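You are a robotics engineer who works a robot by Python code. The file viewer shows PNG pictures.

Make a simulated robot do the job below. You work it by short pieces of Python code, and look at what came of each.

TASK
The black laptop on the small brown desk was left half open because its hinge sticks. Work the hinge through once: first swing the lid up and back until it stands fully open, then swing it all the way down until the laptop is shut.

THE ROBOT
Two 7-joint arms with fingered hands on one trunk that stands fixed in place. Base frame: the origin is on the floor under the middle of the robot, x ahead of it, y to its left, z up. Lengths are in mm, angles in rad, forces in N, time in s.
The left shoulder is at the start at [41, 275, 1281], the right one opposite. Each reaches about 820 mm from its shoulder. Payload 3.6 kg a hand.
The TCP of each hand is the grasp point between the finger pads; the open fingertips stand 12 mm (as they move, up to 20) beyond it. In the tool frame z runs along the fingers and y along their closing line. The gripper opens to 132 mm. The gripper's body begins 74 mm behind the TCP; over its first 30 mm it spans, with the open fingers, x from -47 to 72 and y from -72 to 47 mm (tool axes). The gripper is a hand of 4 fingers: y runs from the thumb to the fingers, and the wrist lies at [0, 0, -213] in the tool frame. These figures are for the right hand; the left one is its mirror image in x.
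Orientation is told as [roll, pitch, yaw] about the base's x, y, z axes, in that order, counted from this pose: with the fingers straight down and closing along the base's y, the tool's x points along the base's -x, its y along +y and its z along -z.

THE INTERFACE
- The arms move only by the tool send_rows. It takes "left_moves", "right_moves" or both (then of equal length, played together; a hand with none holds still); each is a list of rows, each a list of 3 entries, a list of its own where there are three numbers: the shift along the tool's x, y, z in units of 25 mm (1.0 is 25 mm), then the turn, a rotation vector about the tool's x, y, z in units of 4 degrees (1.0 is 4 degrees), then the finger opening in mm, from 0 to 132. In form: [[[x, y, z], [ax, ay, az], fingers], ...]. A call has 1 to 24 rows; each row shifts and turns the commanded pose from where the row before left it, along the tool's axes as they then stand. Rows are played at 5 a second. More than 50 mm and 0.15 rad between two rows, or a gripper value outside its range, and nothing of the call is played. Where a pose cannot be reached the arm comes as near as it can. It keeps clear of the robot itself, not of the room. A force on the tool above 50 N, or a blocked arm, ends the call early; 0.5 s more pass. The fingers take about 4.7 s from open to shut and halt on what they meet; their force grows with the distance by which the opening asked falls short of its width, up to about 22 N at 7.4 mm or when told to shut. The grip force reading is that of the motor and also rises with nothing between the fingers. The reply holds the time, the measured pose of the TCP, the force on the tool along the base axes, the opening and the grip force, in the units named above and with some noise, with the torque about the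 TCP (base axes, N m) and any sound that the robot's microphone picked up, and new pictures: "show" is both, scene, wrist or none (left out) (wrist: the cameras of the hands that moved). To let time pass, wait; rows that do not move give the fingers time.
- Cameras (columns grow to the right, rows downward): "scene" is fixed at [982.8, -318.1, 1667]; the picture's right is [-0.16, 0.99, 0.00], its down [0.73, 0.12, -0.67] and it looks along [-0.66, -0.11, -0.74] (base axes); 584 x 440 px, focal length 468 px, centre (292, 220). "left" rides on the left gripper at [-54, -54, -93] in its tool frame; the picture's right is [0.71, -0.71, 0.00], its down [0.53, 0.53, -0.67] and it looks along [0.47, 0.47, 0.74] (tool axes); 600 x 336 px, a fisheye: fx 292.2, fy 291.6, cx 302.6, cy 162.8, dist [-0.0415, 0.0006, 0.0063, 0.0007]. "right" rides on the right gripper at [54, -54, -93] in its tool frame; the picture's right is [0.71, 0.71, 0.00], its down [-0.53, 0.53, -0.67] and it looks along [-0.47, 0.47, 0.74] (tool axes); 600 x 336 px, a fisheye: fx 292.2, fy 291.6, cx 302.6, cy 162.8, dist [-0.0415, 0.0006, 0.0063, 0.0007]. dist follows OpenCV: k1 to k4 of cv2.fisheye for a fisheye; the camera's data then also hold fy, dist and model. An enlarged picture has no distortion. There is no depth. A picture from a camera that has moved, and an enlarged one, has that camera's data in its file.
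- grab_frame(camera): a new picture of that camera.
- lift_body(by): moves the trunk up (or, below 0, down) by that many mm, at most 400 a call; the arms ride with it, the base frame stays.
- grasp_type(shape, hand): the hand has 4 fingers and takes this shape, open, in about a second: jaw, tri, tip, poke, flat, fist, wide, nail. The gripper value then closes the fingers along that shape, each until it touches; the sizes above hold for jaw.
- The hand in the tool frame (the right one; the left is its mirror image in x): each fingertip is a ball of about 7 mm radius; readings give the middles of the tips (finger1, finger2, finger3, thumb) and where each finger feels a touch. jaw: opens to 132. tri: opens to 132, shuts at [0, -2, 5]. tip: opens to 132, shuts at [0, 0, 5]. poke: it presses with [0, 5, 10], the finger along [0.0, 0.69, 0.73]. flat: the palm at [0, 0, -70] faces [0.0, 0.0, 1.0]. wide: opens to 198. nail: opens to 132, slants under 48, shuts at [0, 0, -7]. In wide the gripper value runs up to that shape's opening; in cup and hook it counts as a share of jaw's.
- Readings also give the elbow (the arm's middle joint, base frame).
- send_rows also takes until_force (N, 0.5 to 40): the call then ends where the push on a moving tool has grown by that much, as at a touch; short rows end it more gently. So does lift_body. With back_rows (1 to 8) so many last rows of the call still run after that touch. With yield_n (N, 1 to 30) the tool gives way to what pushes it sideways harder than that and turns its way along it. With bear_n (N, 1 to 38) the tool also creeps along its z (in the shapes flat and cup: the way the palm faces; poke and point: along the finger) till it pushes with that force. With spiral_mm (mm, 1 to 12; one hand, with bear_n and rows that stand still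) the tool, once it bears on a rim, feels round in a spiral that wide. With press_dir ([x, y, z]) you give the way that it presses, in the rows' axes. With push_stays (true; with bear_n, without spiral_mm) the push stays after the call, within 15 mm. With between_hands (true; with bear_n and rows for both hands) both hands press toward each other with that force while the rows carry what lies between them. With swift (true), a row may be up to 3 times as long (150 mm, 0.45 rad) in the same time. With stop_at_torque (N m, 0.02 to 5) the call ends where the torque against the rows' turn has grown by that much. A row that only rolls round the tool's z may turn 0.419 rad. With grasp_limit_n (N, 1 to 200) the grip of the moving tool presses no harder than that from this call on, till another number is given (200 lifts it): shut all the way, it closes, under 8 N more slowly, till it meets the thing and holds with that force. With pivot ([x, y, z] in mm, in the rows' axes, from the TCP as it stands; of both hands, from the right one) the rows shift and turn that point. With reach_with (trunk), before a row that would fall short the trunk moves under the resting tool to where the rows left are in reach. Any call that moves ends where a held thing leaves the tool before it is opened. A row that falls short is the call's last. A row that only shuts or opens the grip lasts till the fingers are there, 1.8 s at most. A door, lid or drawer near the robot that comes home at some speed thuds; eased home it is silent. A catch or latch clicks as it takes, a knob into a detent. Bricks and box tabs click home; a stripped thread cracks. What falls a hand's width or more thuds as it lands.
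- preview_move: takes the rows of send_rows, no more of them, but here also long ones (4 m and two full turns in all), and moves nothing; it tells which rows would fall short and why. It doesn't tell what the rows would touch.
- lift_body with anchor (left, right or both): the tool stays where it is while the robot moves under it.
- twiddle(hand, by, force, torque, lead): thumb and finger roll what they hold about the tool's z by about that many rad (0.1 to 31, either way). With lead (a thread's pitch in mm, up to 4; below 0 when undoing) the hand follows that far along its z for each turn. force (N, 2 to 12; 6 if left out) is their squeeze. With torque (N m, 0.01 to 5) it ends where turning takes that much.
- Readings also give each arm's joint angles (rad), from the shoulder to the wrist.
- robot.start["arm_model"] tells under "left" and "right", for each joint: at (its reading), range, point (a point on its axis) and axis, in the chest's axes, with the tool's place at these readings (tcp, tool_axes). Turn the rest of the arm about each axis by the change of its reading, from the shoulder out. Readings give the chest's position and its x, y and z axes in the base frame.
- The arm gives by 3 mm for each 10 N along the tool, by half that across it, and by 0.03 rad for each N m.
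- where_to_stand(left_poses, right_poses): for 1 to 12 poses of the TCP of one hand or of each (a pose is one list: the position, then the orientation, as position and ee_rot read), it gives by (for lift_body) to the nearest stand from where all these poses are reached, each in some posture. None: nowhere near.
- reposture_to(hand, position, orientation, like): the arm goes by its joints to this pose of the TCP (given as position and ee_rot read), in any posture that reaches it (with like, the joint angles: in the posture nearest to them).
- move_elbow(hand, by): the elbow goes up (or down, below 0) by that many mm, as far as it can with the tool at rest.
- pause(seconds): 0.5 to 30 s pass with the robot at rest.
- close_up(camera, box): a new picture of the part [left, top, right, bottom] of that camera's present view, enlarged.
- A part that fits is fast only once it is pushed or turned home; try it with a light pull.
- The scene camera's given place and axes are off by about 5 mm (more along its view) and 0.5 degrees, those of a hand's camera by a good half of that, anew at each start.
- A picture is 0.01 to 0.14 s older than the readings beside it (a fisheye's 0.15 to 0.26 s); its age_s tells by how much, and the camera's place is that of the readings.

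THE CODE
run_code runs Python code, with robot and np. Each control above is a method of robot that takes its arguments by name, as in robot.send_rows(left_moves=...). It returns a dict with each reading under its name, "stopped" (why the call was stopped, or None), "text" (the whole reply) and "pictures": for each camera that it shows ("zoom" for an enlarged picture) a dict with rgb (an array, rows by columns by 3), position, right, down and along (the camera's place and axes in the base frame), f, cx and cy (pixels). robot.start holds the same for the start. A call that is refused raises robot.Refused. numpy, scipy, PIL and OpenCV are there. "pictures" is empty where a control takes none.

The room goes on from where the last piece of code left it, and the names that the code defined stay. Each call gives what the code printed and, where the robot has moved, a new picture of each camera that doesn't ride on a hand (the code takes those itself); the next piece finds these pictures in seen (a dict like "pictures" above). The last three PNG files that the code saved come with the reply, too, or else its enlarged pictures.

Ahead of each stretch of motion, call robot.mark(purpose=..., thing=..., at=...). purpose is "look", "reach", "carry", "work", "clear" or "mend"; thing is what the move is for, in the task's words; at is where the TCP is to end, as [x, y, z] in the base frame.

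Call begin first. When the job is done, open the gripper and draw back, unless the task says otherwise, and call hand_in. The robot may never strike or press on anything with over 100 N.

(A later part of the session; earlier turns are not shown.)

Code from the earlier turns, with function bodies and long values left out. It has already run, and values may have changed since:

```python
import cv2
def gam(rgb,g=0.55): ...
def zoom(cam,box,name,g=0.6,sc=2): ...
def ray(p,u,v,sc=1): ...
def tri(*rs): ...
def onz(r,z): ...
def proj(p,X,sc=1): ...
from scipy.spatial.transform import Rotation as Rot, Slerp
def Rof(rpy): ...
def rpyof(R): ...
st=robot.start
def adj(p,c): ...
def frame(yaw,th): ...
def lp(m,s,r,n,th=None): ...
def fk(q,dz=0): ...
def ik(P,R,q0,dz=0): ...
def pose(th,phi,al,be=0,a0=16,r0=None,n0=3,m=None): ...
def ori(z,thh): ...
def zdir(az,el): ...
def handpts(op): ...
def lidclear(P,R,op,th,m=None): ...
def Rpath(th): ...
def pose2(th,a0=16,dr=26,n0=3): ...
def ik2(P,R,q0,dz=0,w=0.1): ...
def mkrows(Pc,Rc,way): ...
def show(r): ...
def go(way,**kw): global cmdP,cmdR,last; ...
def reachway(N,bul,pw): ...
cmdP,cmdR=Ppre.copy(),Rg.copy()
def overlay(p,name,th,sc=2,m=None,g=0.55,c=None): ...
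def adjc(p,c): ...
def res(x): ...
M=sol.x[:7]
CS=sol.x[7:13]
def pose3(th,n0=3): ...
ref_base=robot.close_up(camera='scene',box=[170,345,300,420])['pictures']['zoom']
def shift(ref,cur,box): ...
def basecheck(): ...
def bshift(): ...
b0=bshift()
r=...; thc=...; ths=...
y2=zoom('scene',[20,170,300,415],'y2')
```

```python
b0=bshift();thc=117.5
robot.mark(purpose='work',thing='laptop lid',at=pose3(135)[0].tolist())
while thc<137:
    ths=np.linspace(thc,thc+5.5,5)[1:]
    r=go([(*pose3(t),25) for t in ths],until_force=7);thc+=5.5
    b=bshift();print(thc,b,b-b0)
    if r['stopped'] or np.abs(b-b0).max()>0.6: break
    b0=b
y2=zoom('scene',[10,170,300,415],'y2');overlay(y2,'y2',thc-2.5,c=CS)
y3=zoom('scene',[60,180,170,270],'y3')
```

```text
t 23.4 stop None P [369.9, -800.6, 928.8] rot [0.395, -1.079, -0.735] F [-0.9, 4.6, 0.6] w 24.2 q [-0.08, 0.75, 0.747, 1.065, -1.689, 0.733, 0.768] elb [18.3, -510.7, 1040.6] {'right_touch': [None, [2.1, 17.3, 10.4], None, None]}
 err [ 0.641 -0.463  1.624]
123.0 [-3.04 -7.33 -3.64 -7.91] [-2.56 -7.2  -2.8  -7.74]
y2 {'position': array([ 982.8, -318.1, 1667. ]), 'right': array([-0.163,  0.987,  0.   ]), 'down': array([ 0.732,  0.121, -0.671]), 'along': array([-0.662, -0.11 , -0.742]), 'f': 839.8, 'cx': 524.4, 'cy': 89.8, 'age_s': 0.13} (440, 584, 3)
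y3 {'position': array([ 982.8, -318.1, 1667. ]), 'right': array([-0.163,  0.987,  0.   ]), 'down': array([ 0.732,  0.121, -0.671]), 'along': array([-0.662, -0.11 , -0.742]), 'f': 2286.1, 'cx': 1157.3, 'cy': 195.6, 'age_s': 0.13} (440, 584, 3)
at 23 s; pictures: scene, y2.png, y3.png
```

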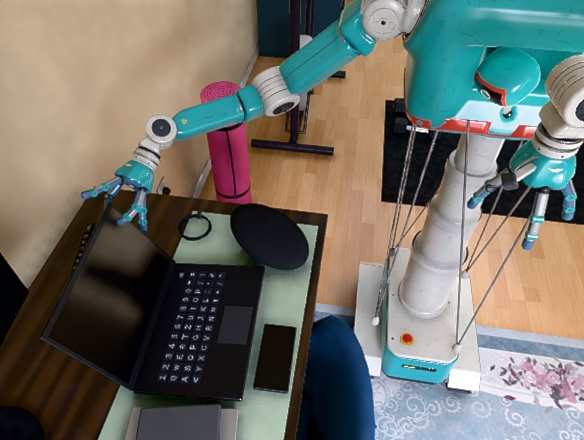

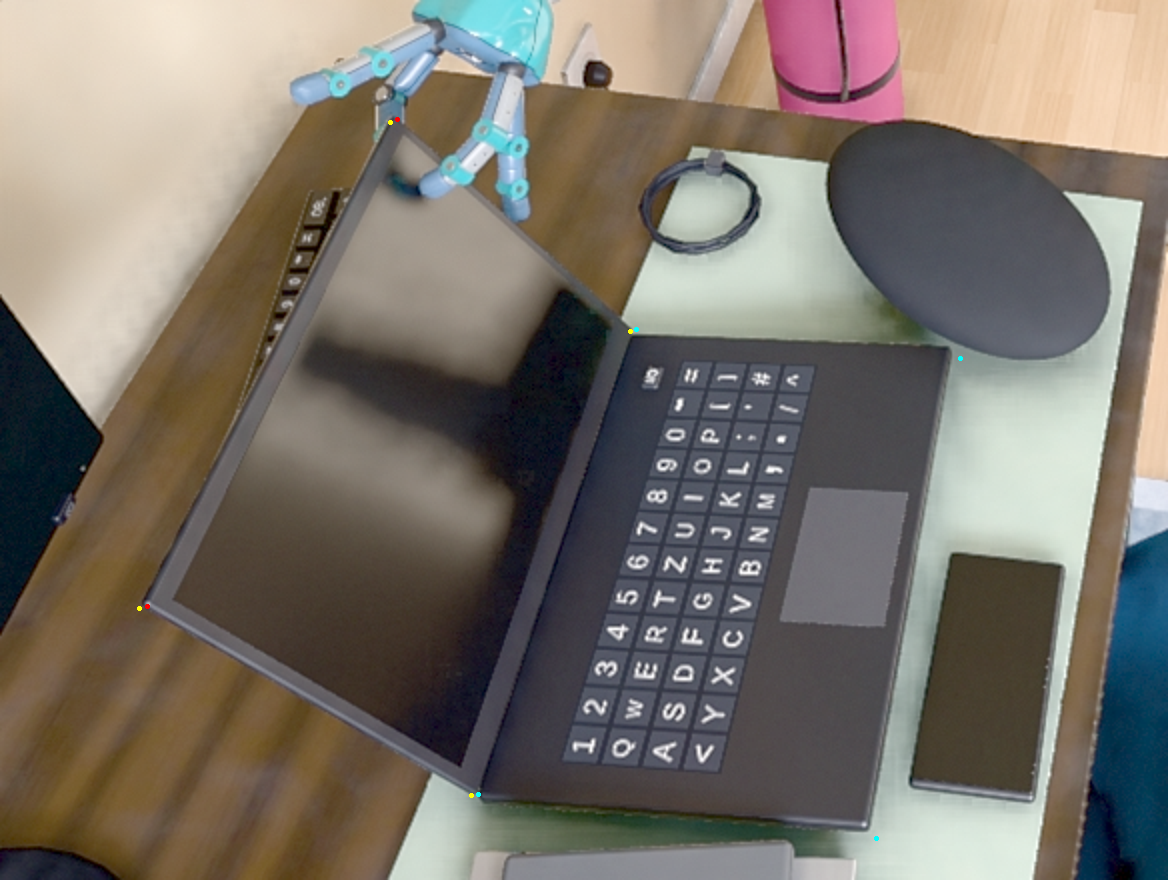

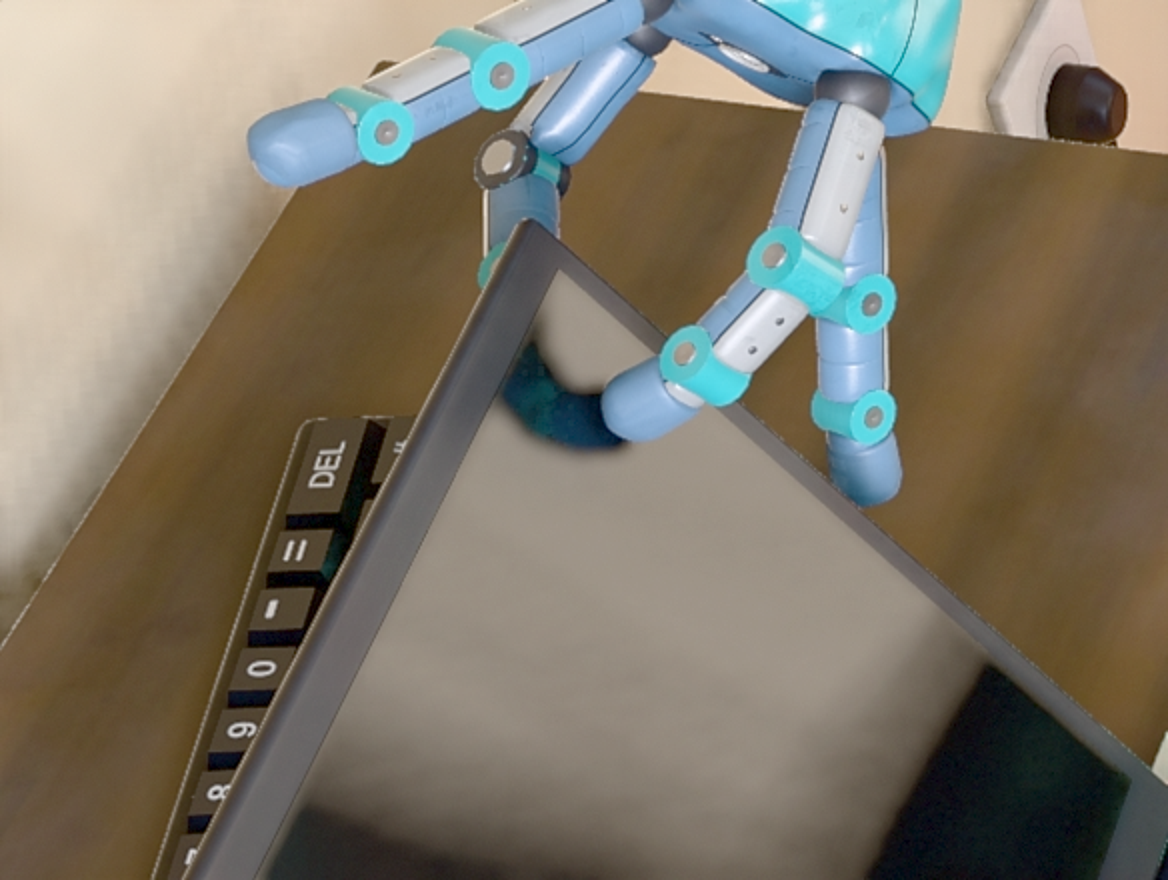

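```python
def Rclose(th):
    return ori(zdir(np.interp(th,[20,140],[-14,-17]),np.interp(th,[20,140],[36,24])),np.interp(th,[20,123],[24,np.interp(123,[20,140],[38,112])]))
def pose4(th):
    a,r_,n=frame(M[3],np.radians(th));R=Rclose(th)
    return M[:3]+[0,-1,0]+a*18+r_*(M[5]-26)+n*3-5*R[:,2],R
for t in (123,110,90,60,40,20): print(t,lidclear(*pose4(t),23,t+2))
pv=robot.preview_move(right_moves=mkrows(cmdP,cmdR,[(*pose4(t),25) for t in np.linspace(123,20,25)[1:]]))['text'];print(pv)
assert pv.startswith('every')
ths=np.r_[np.linspace(123,111,9)[1:],np.linspace(111,72,17)[1:]]
robot.mark(purpose='work',thing='laptop lid',at=pose4(20)[0].tolist())
r=go([(*pose4(t),25) for t in ths]);b=bshift();print(b)
if r['stopped'] is None and np.abs(b).max()<4 and r.get('right_touch'):
    r=go([(*pose4(t),25) for t in np.linspace(72,20,23)[1:]]);print(bshift(),r['right_fingertips'])
y2=zoom('scene',[110,190,320,415],'y2');overlay(y2,'y2',23,c=CS)
y1=zoom('right',[150,0,460,170],'y1')
```

```text
123 {'thumb': -0.7, 'f2': 11.4, 'f1': 19.0, 'f3': 54.9}
110 {'thumb': 0.5, 'f2': 12.1, 'f1': 26.1, 'f3': 52.7}
90 {'thumb': 1.8, 'f2': 13.2, 'f1': 36.4, 'f3': 49.8}
60 {'thumb': 2.3, 'f2': 14.0, 'f1': 41.9, 'f3': 46.7}
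40 {'thumb': 1.4, 'f2': 13.5, 'f1': 37.6, 'f3': 45.2}
20 {'thumb': -0.3, 'f2': 12.4, 'f1': 26.7, 'f3': 43.5}
every row is in reach
right fingertips at the last pose, as now bent (base frame): [[319.0, -601.0, 826.0], [350.0, -511.0, 817.0], [384.0, -431.0, 855.0], [371.0, -525.0, 849.0]]
t 28.7 stop None P [362.6, -639.9, 952.5] rot [-0.727, -0.818, 0.608] F [-0.1, -0.8, 1.0] w 24.5 q [-0.407, 0.642, 0.527, 1.855, -2.29, 0.7, 0.922] elb [-80.9, -478.2, 1029.7] {'right_touch': [None, None, None, [-1.6, -14.3, 4.3]]}
 err [ 1.83  -2.523  0.718]
[-0.48 -0.63 -1.06 -0.68]
t 33.6 stop None P [356.3, -517.7, 838.0] rot [-0.933, -0.16, 1.204] F [0.7, -0.3, 1.2] w 24.9 q [-0.429, 0.421, 0.213, 1.895, -2.754, 0.6, 0.328] elb [-90.8, -411.6, 994.1] {'right_touch': [None, None, None, [-1.0, -14.2, 8.0]]}
 err [ 1.823 -3.338  1.293]
[-0.41 -0.52 -1.06 -0.44] [[93.1, -0.4, -6.0], [-0.1, 18.6, 5.4], [-93.1, 0.5, -6.1], [0.1, -20.1, 4.7]]
y2 {'position': array([ 982.8, -318.1, 1667. ]), 'right': array([-0.163,  0.987,  0.   ]), 'down': array([ 0.732,  0.121, -0.671]), 'along': array([-0.662, -0.11 , -0.742]), 'f': 914.4, 'cx': 442.6, 'cy': 58.7, 'age_s': 0.113} (440, 584, 3)
y1 {'position': array([ 291.8, -567. ,  925.2]), 'right': array([-0.611, -0.416, -0.673]), 'down': array([-0.606,  0.793,  0.06 ]), 'along': array([ 0.509,  0.444, -0.737]), 'f': 432.3, 'cx': 293.7, 'cy': 452.5, 'age_s': 0.201} (600, 600, 3)
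at 34 s; pictures: scene, y2.png, y1.png
```

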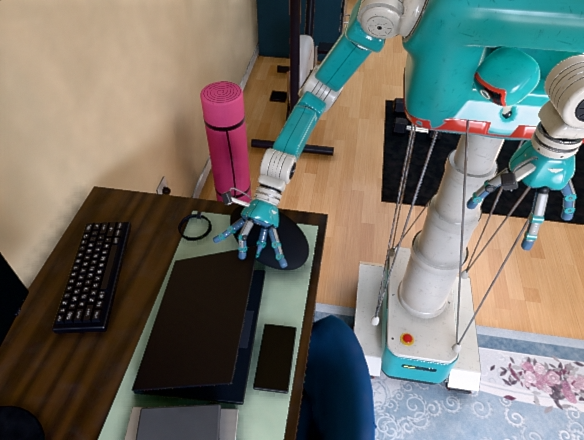

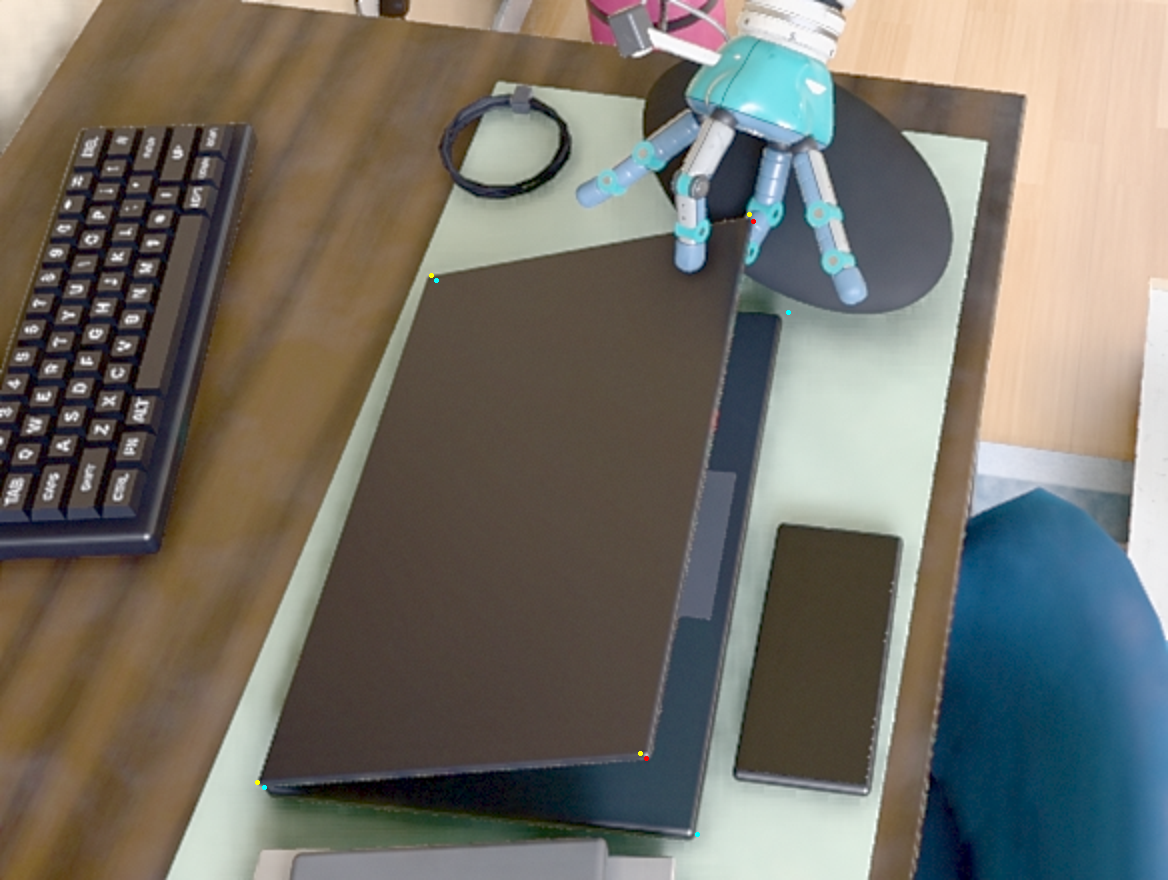

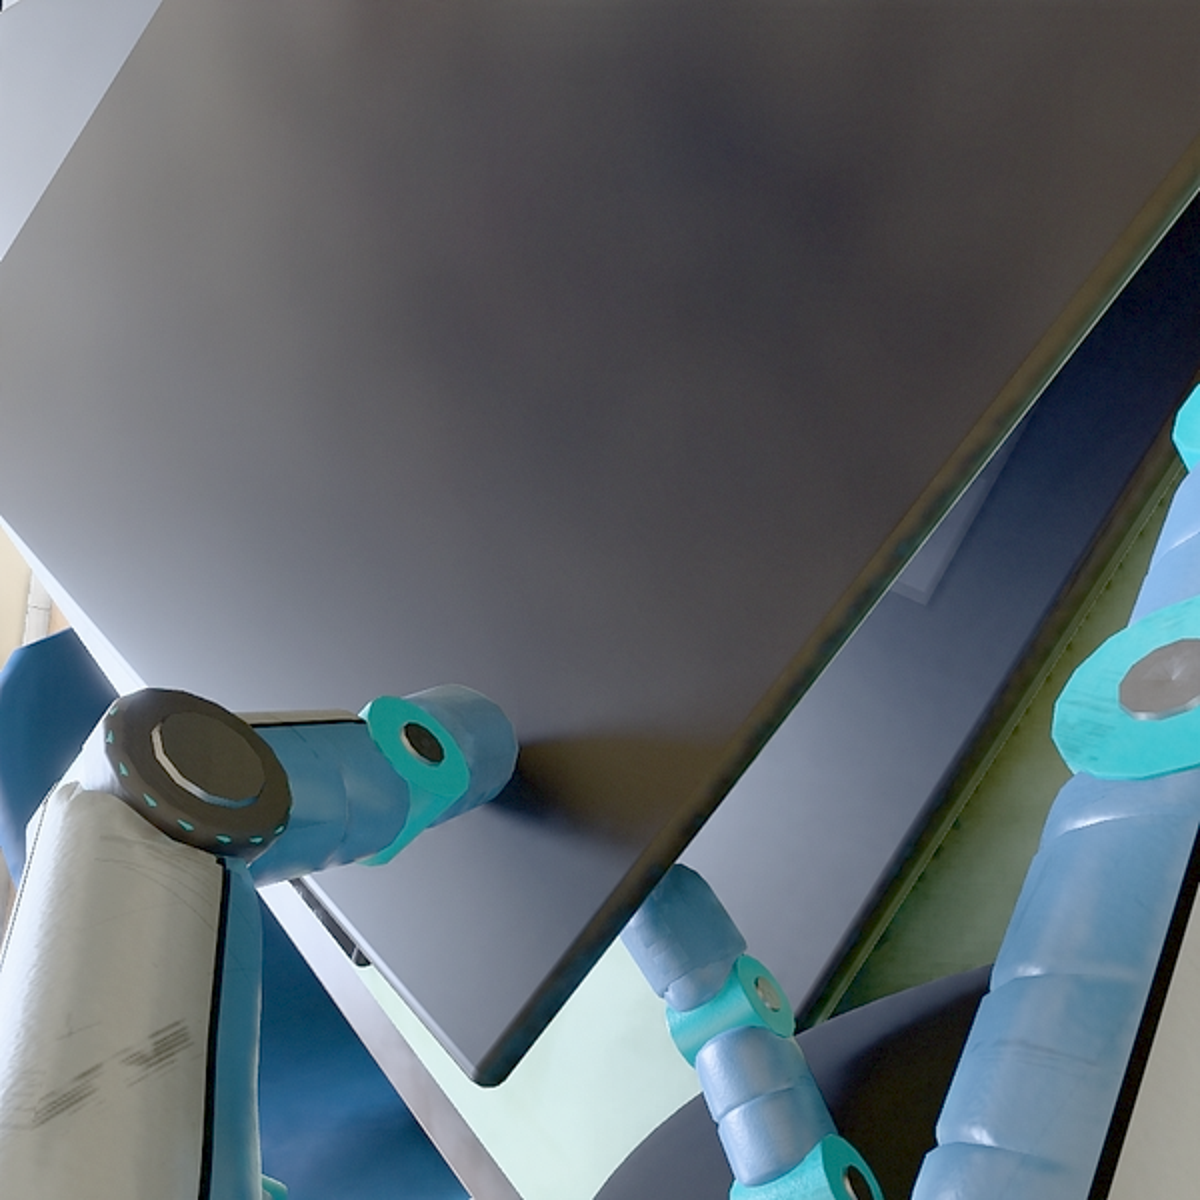

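```python
from scipy.interpolate import CubicSpline
M2=M.copy();M2[1]-=1
thl=22.3;F2=np.array([0,18.6,5.4])
A=np.array(frame(M2[3],np.radians(thl)))
L0=A@(cmdP+cmdR@F2-M2[:3]);print(L0)
def plan(az,el):
    Rmid=ori(zdir(az,el),14);Rend=ori(zdir(az,el+3),0)
    rr=L0[1]
    K=np.array([L0,[-8,rr,-13],[-20,rr,-2],[-19,rr,15],[-3,rr,27],[22,rr,30],[45,rr,25],[55,rr,17]])
    s=np.r_[0,np.cumsum(np.linalg.norm(np.diff(K,axis=0),axis=1))];cs=CubicSpline(s/s[-1],K)
    s1=Slerp([0,1],Rot.from_matrix([cmdR,Rmid]));s2=Slerp([0,1],Rot.from_matrix([Rmid,Rend]))
    w1=[];w2=[];T=[]
    for t in np.linspace(0,1,13)[1:]:
        R=s1(t**1.5).as_matrix();w1.append((M2[:3]+A.T@cs(t)-R@F2,R,25))
    for th in np.r_[np.linspace(thl,3,14)[1:],np.linspace(3,-2.5,12)[1:]]:
        R=s2(min(1,(thl-th)/(thl-3))).as_matrix();B=np.array(frame(M2[3],np.radians(th)))
        w2.append((M2[:3]+B.T@[55,rr,13]-R@F2,R,25));T.append(th)
    return w1,w2,T
for az,el in ((-14,48),(-5,48),(3,48)):
    w1,w2,T=plan(az,el)
    q=np.array(r['right_joint angles'])
    for P,R,_ in w1+w2:q,e=ik2(P,R,q)
    print(az,el,q.round(2),e,robot.preview_move(right_moves=mkrows(cmdP,cmdR,w1+w2[1::2]))['text'])
w1,w2,T=plan(-5,48)
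for P,R,_ in w1:print(P.round(),lidclear(P,R,23.2,thl,M2))
for (P,R,_),t in list(zip(w2,T))[::4]:print(round(t,1),P.round(),lidclear(P,R,23.2,t,M2))
```

```text
[  9.104 192.942 -21.071]
-14 48 [-0.18  0.65 -0.06  1.69 -2.78  0.82  0.2 ] 0.00035287203087562953 every row is in reach
right fingertips at the last pose, as now bent (base frame): [[398.0, -592.0, 804.0], [396.0, -503.0, 770.0], [411.0, -408.0, 777.0], [426.0, -501.0, 794.0]]
-5 48 [-0.18  0.73 -0.08  1.66 -2.58  0.73  0.12] 0.00034294612413632747 every row is in reach
right fingertips at the last pose, as now bent (base frame): [[403.0, -594.0, 797.0], [396.0, -503.0, 770.0], [405.0, -409.0, 785.0], [426.0, -501.0, 794.0]]
3 48 [-0.18  0.81 -0.13  1.61 -2.37  0.65  0.03] 0.0003269429859991628 every row is in reach
right fingertips at the last pose, as now bent (base frame): [[408.0, -595.0, 791.0], [396.0, -503.0, 771.0], [400.0, -410.0, 791.0], [426.0, -502.0, 795.0]]
[ 345. -517.  841.] {'thumb': 2.8, 'f2': 9.4, 'f1': 36.5, 'f3': 48.6}
[ 335. -519.  846.] {'thumb': 7.9, 'f2': 8.9, 'f1': 47.8, 'f3': 53.9}
[ 327. -522.  853.] {'thumb': 15.3, 'f2': 12.8, 'f1': 57.8, 'f3': 56.6}
[ 326. -526.  863.] {'thumb': 25.8, 'f2': 14.7, 'f1': 65.1, 'f3': 58.3}
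[ 331. -530.  873.] {'thumb': 35.9, 'f2': 14.2, 'f1': 68.8, 'f3': 60.8}
[ 340. -532.  879.] {'thumb': 42.2, 'f2': 13.8, 'f1': 68.9, 'f3': 62.5}
[ 351. -532.  882.] {'thumb': 45.4, 'f2': 15.8, 'f1': 67.7, 'f3': 63.5}
[ 363. -532.  883.] {'thumb': 46.1, 'f2': 17.3, 'f1': 66.8, 'f3': 63.9}
[ 375. -531.  883.] {'thumb': 45.2, 'f2': 17.1, 'f1': 66.9, 'f3': 63.9}
[ 386. -529.  881.] {'thumb': 42.7, 'f2': 15.4, 'f1': 66.4, 'f3': 63.5}
[ 397. -527.  877.] {'thumb': 37.8, 'f2': 11.5, 'f1': 63.6, 'f3': 62.5}
[ 406. -523.  870.] {'thumb': 29.6, 'f2': 4.3, 'f1': 57.4, 'f3': 60.6}
20.8 [ 406. -520.  862.] {'thumb': 25.4, 'f2': 0.3, 'f1': 52.0, 'f3': 59.4}
14.9 [ 406. -511.  843.] {'thumb': 24.8, 'f2': 0.3, 'f1': 46.2, 'f3': 60.9}
8.9 [ 406. -505.  824.] {'thumb': 24.1, 'f2': 0.3, 'f1': 40.1, 'f3': 62.1}
3.0 [ 406. -500.  804.] {'thumb': 23.5, 'f2': 0.3, 'f1': 33.5, 'f3': 63.4}
1.0 [ 406. -500.  797.] {'thumb': 23.6, 'f2': 0.3, 'f1': 30.3, 'f3': 64.1}
-1.0 [ 406. -499.  791.] {'thumb': 23.6, 'f2': 0.3, 'f1': 27.0, 'f3': 64.8}
at 34 s; pictures: scene
```

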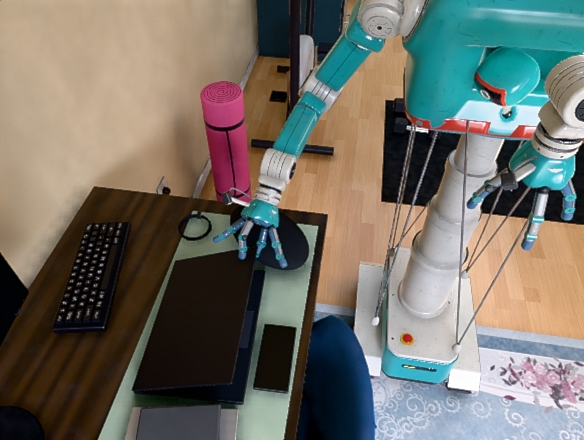

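```python
w1,w2,T=plan(-3,48)
robot.mark(purpose='reach',thing='laptop lid',at=w1[-1][0].tolist())
r=go(w1)
if r['stopped'] is None:
    robot.mark(purpose='work',thing='laptop lid',at=w2[-6][0].tolist())
    r=go(w2,until_force=7);print(r['text'][-900:])
    print('tip',np.array(r['right_position'])+Rof(r['right_ee_rot'])@np.array(r['right_fingertips'][1]))
y2=zoom('scene',[110,190,320,415],'y2');overlay(y2,'y2',0,c=CS)
y3=zoom('scene',[125,330,265,420],'y3',g=.5)
y1=zoom('right',[150,0,560,250],'y1')
```

```text
t 36.5 stop None P [408.4, -523.8, 871.5] rot [-0.73, -0.065, 1.442] F [0.9, 0.4, 0.5] w 24.1 q [-0.246, 0.799, 0.101, 1.824, -2.419, 0.85, 0.225] elb [-21.7, -507.9, 1042.5] {}
 err [ 2.575 -0.273  1.098]
t 41.9 stop stopped in row 23 (right hand): the force on the tool changed by as much as was asked; the commanded pose now lies on the row's line, as far along as the tool got P [406.7, -501.9, 794.6] rot [-0.677, 0.05, 1.572] F [-1.2, 0.3, 2.5] w 23.3 q [-0.185, 0.73, -0.065, 1.658, -2.534, 0.738, 0.089] elb [-8.5, -486.7, 1022.8] {'right_touch': [None, [-4.5, 23.2, 9.4], None, None]}
 err [ 0.979 -2.734  9.115]
-1.295, 1.491, -0.159]
left_elbow: [343.6, 241.7, 1356.1]
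right_position: [406.7, -501.9, 794.6]
right_ee_rot: [-0.677, 0.05, 1.572]
right_force: [-1.2, 0.3, 2.5]
right_ft_torque: [-0.02, 0.04, -0.02]
right_gripper_width: 23.3
right_finger_force: 0.0
right_shape: tip
right_fingertips: [[93.1, -0.4, -6.0], [0.0, 17.8, 4.9], [-93.1, 0.5, -6.1], [0.2, -18.7, 4.8]]
right_touch: [-, [-4.5, 23.2, 9.4], -, -]
right_joint angles: [-0.185, 0.73, -0.065, 1.658, -2.534, 0.738, 0.089]
right_elbow: [-8.5, -486.7, 1022.8]
right joints allow a turn about the tool's z of: [4.014, -4.014]
trunk travel left (down, up): [-533.0, 143.0]
chest position: [2.6, 0.0, 1261.4]
chest axes: [[1.0, 0.0, -0.0062], [0.0, 1.0, -0.0001], [0.0062, 0.0001, 1.0]]
stopped in row 23 (right hand): the force on the tool changed by as much as was asked; the commanded pose now lies on the row's line, as far along as the tool got
tip [ 395.896 -502.661  779.648]
y2 {'position': array([ 982.8, -318.1, 1667. ]), 'right': array([-0.163,  0.987,  0.   ]), 'down': array([ 0.732,  0.121, -0.671]), 'along': array([-0.662, -0.11 , -0.742]), 'f': 914.4, 'cx': 442.6, 'cy': 58.7, 'age_s': 0.109} (440, 584, 3)
y3 {'position': array([ 982.8, -318.1, 1667. ]), 'right': array([-0.163,  0.987,  0.   ]), 'down': array([ 0.732,  0.121, -0.671]), 'along': array([-0.662, -0.11 , -0.742]), 'f': 1950.6, 'cx': 696.6, 'cy': -426.6, 'age_s': 0.109} (440, 584, 3)
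y1 {'position': array([ 390.5, -551.7,  902.9]), 'right': array([-0.552, -0.728, -0.407]), 'down': array([-0.828,  0.536,  0.166]), 'along': array([ 0.098,  0.429, -0.898]), 'f': 264.4, 'cx': 179.6, 'cy': 372.1, 'age_s': 0.197} (600, 600, 3)
at 42 s; pictures: scene, y2.png, y3.png, y1.png
```

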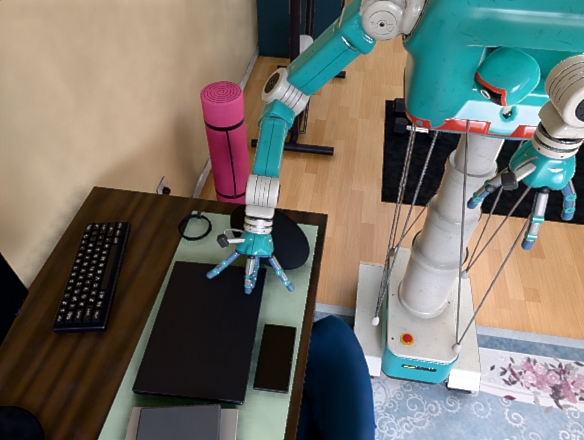

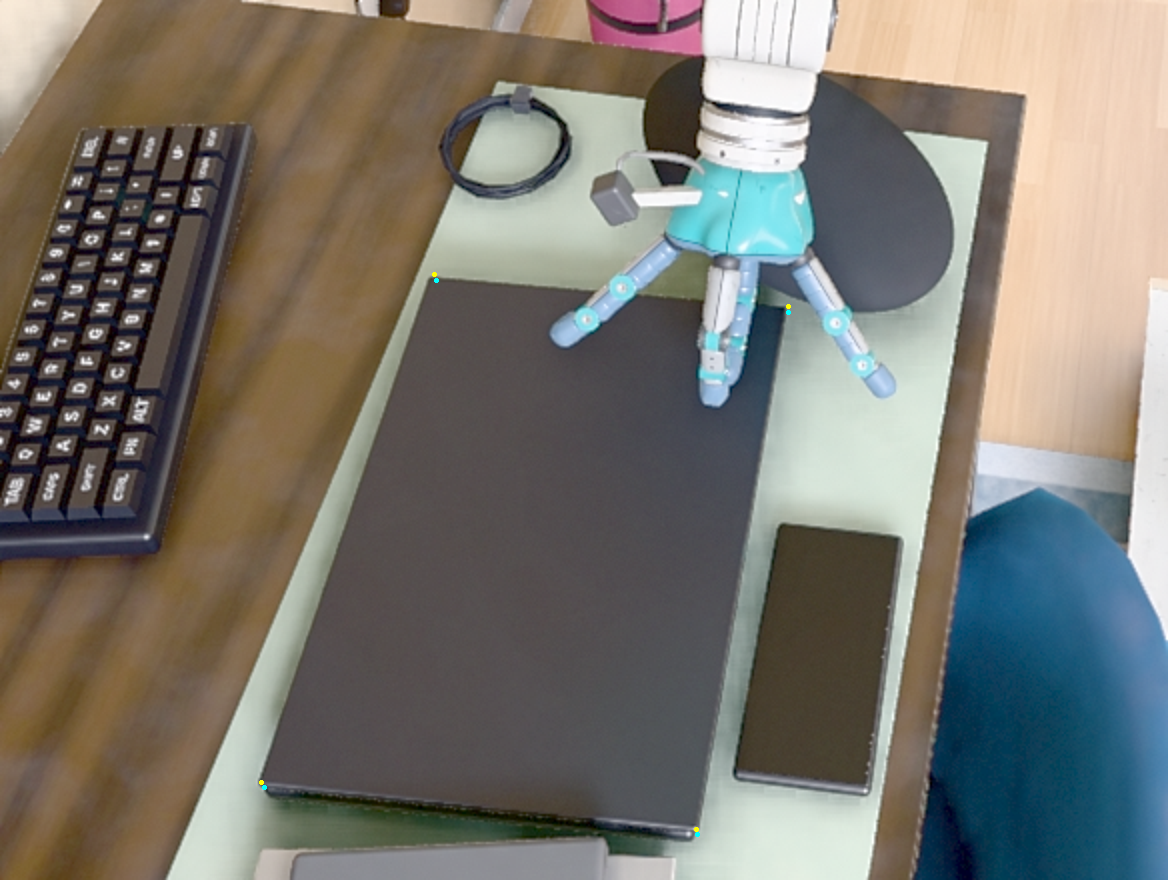

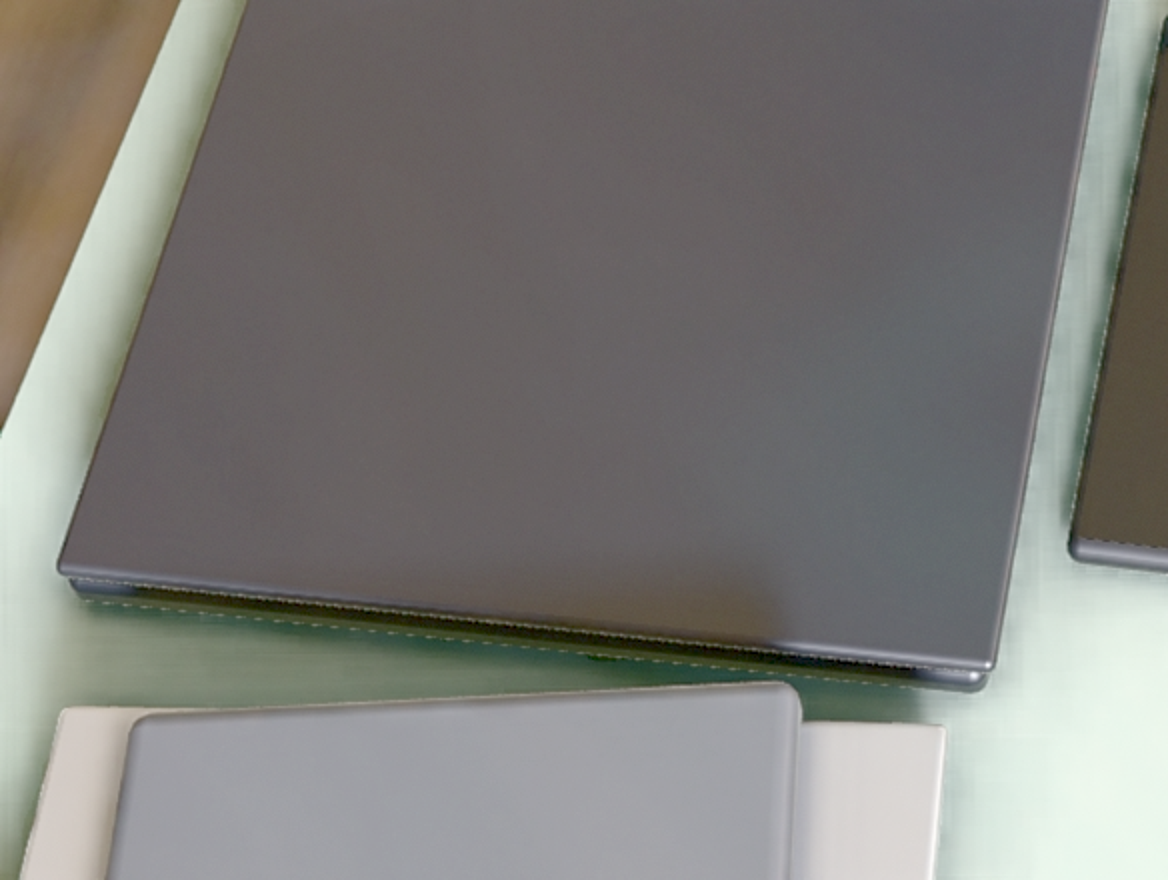

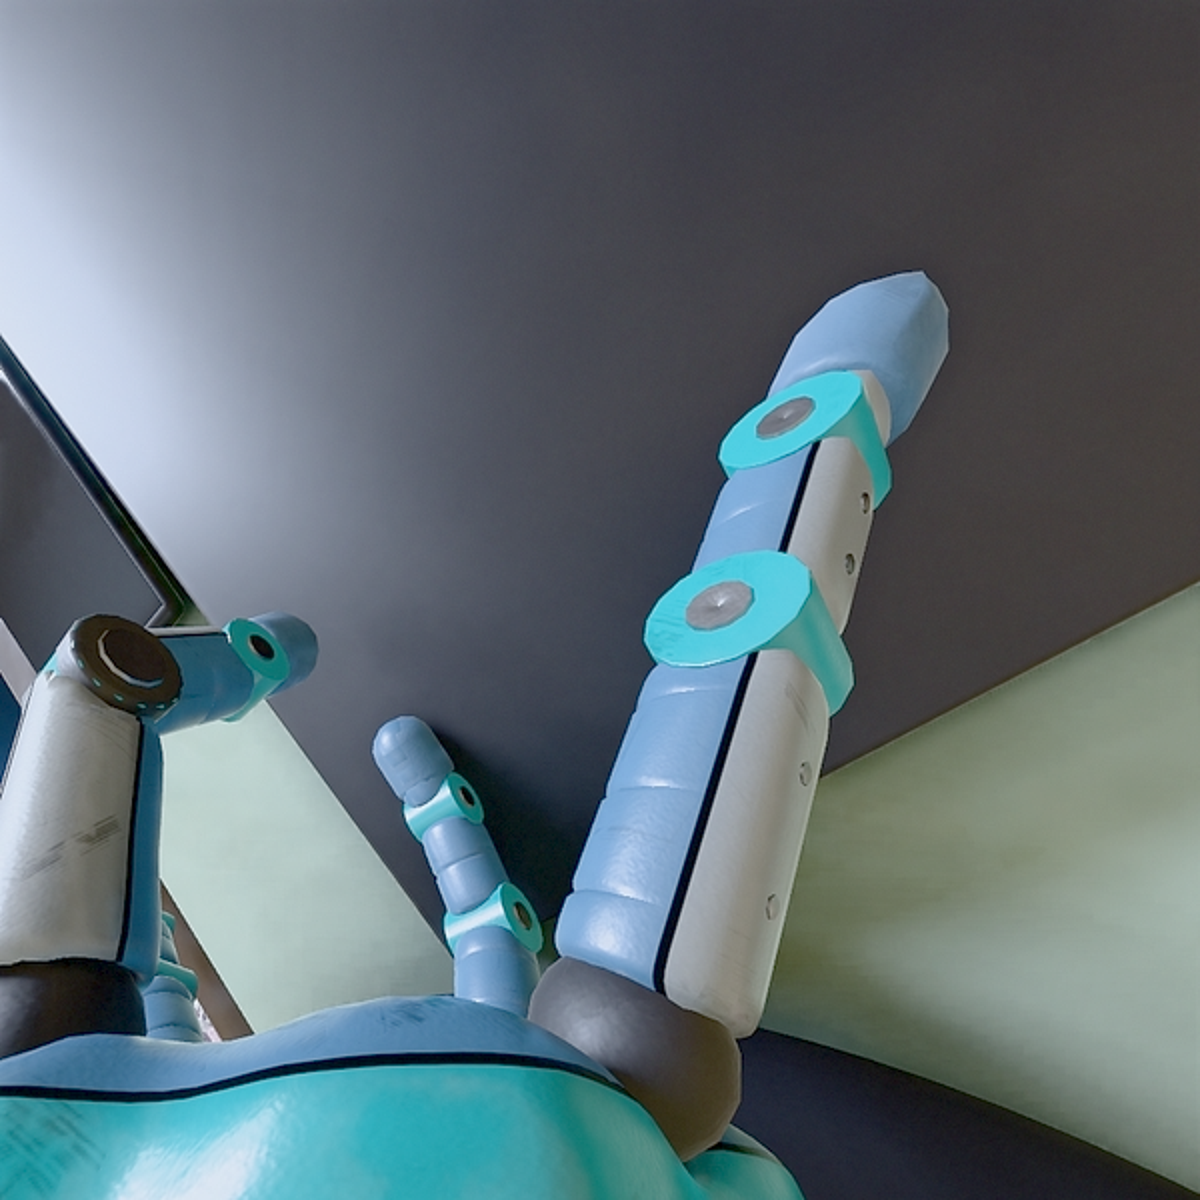

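```python
Pe=cmdP+np.array([-15,20,175.]);way=[]
for i in range(1,22):
    s=i/21;t=0.7*s+0.3*(3*s*s-2*s**3)
    way.append((cmdP*(1-t)+Pe*t,cmdR,25+107*max(0,(i-2)/19)))
pv=robot.preview_move(right_moves=mkrows(cmdP,cmdR,way))['text'];print(pv);assert pv.startswith('every')
robot.mark(purpose='clear',thing='laptop lid',at=Pe.tolist())
r=go(way)
y2=zoom('scene',[100,180,340,440],'y2')
y3=zoom('scene',[125,330,265,420],'y3',g=.5)
```

```text
every row is in reach
right fingertips at the last pose, as now bent (base frame): [[389.0, -575.0, 977.0], [381.0, -483.0, 953.0], [388.0, -389.0, 968.0], [410.0, -482.0, 976.0]]
t 46.5 stop None P [392.3, -482.3, 967.0] rot [-0.677, 0.05, 1.57] F [0.7, -0.4, -0.7] w 131.8 q [-0.257, 0.929, 0.183, 2.162, -2.395, 1.175, 0.307] elb [-20.7, -537.3, 1078.7] {}
 err [ 0.6 -0.4 -2.6]
y2 {'position': array([ 982.8, -318.1, 1667. ]), 'right': array([-0.163,  0.987,  0.   ]), 'down': array([ 0.732,  0.121, -0.671]), 'along': array([-0.662, -0.11 , -0.742]), 'f': 791.3, 'cx': 413.8, 'cy': 67.7, 'age_s': 0.135} (440, 584, 3)
y3 {'position': array([ 982.8, -318.1, 1667. ]), 'right': array([-0.163,  0.987,  0.   ]), 'down': array([ 0.732,  0.121, -0.671]), 'along': array([-0.662, -0.11 , -0.742]), 'f': 1950.6, 'cx': 696.6, 'cy': -426.6, 'age_s': 0.135} (440, 584, 3)
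at 46 s; pictures: scene, y2.png, y3.png
```

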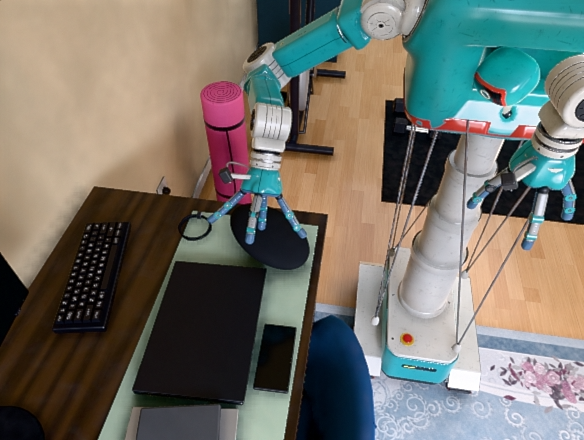

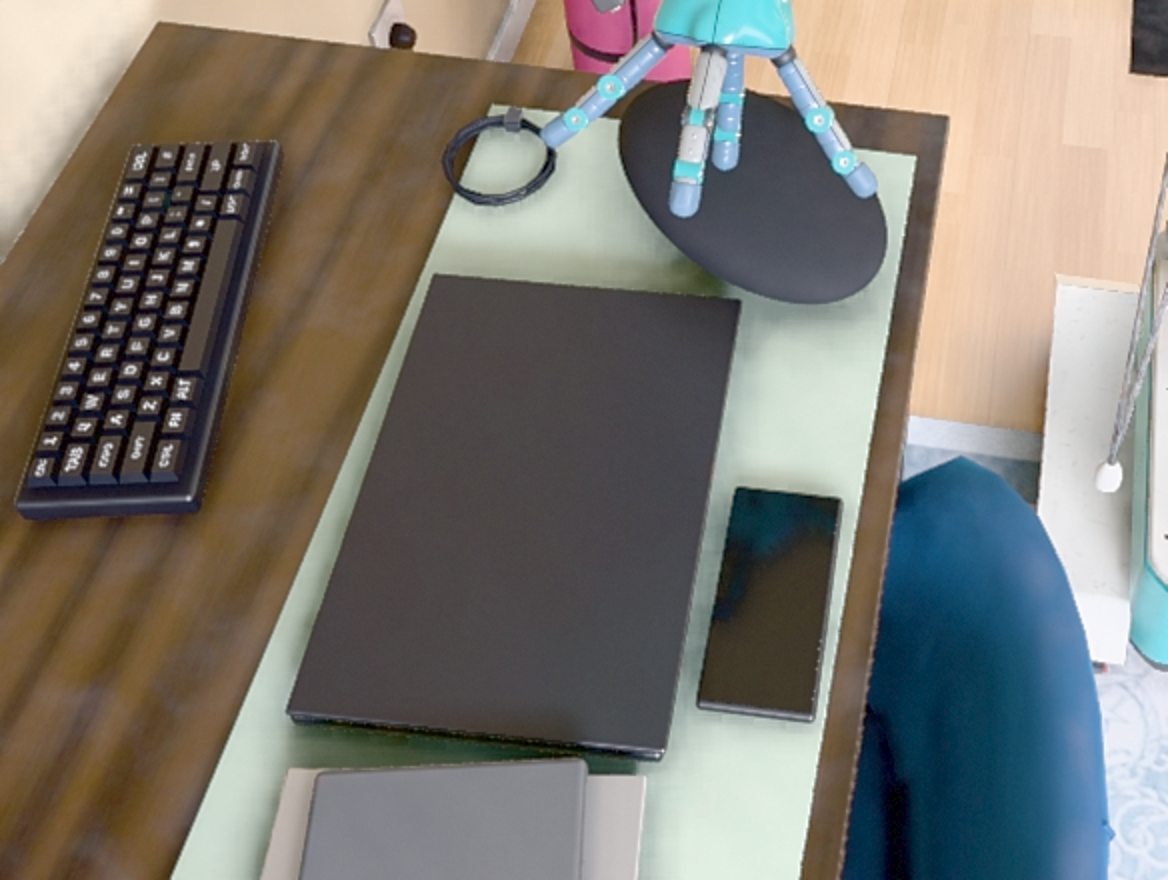

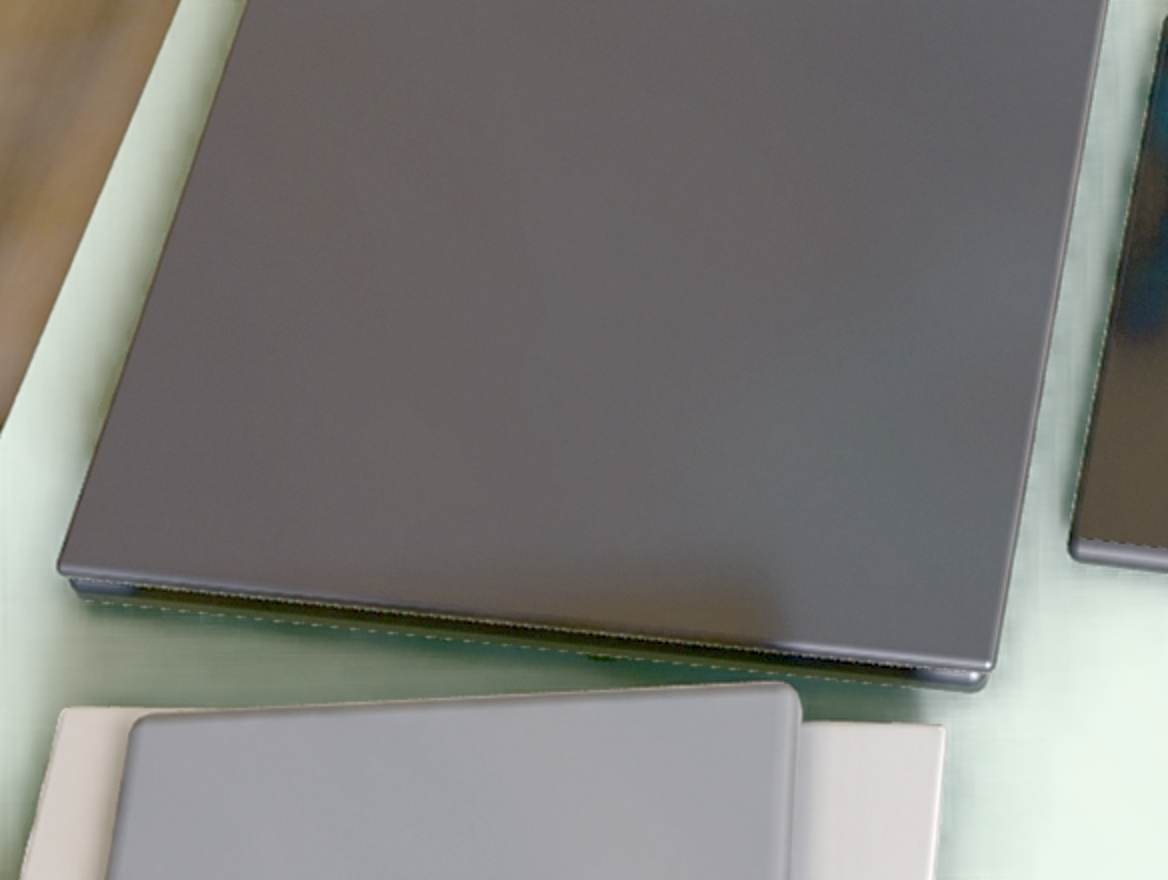

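Request:
hand_in()

```text
Handed in.
```

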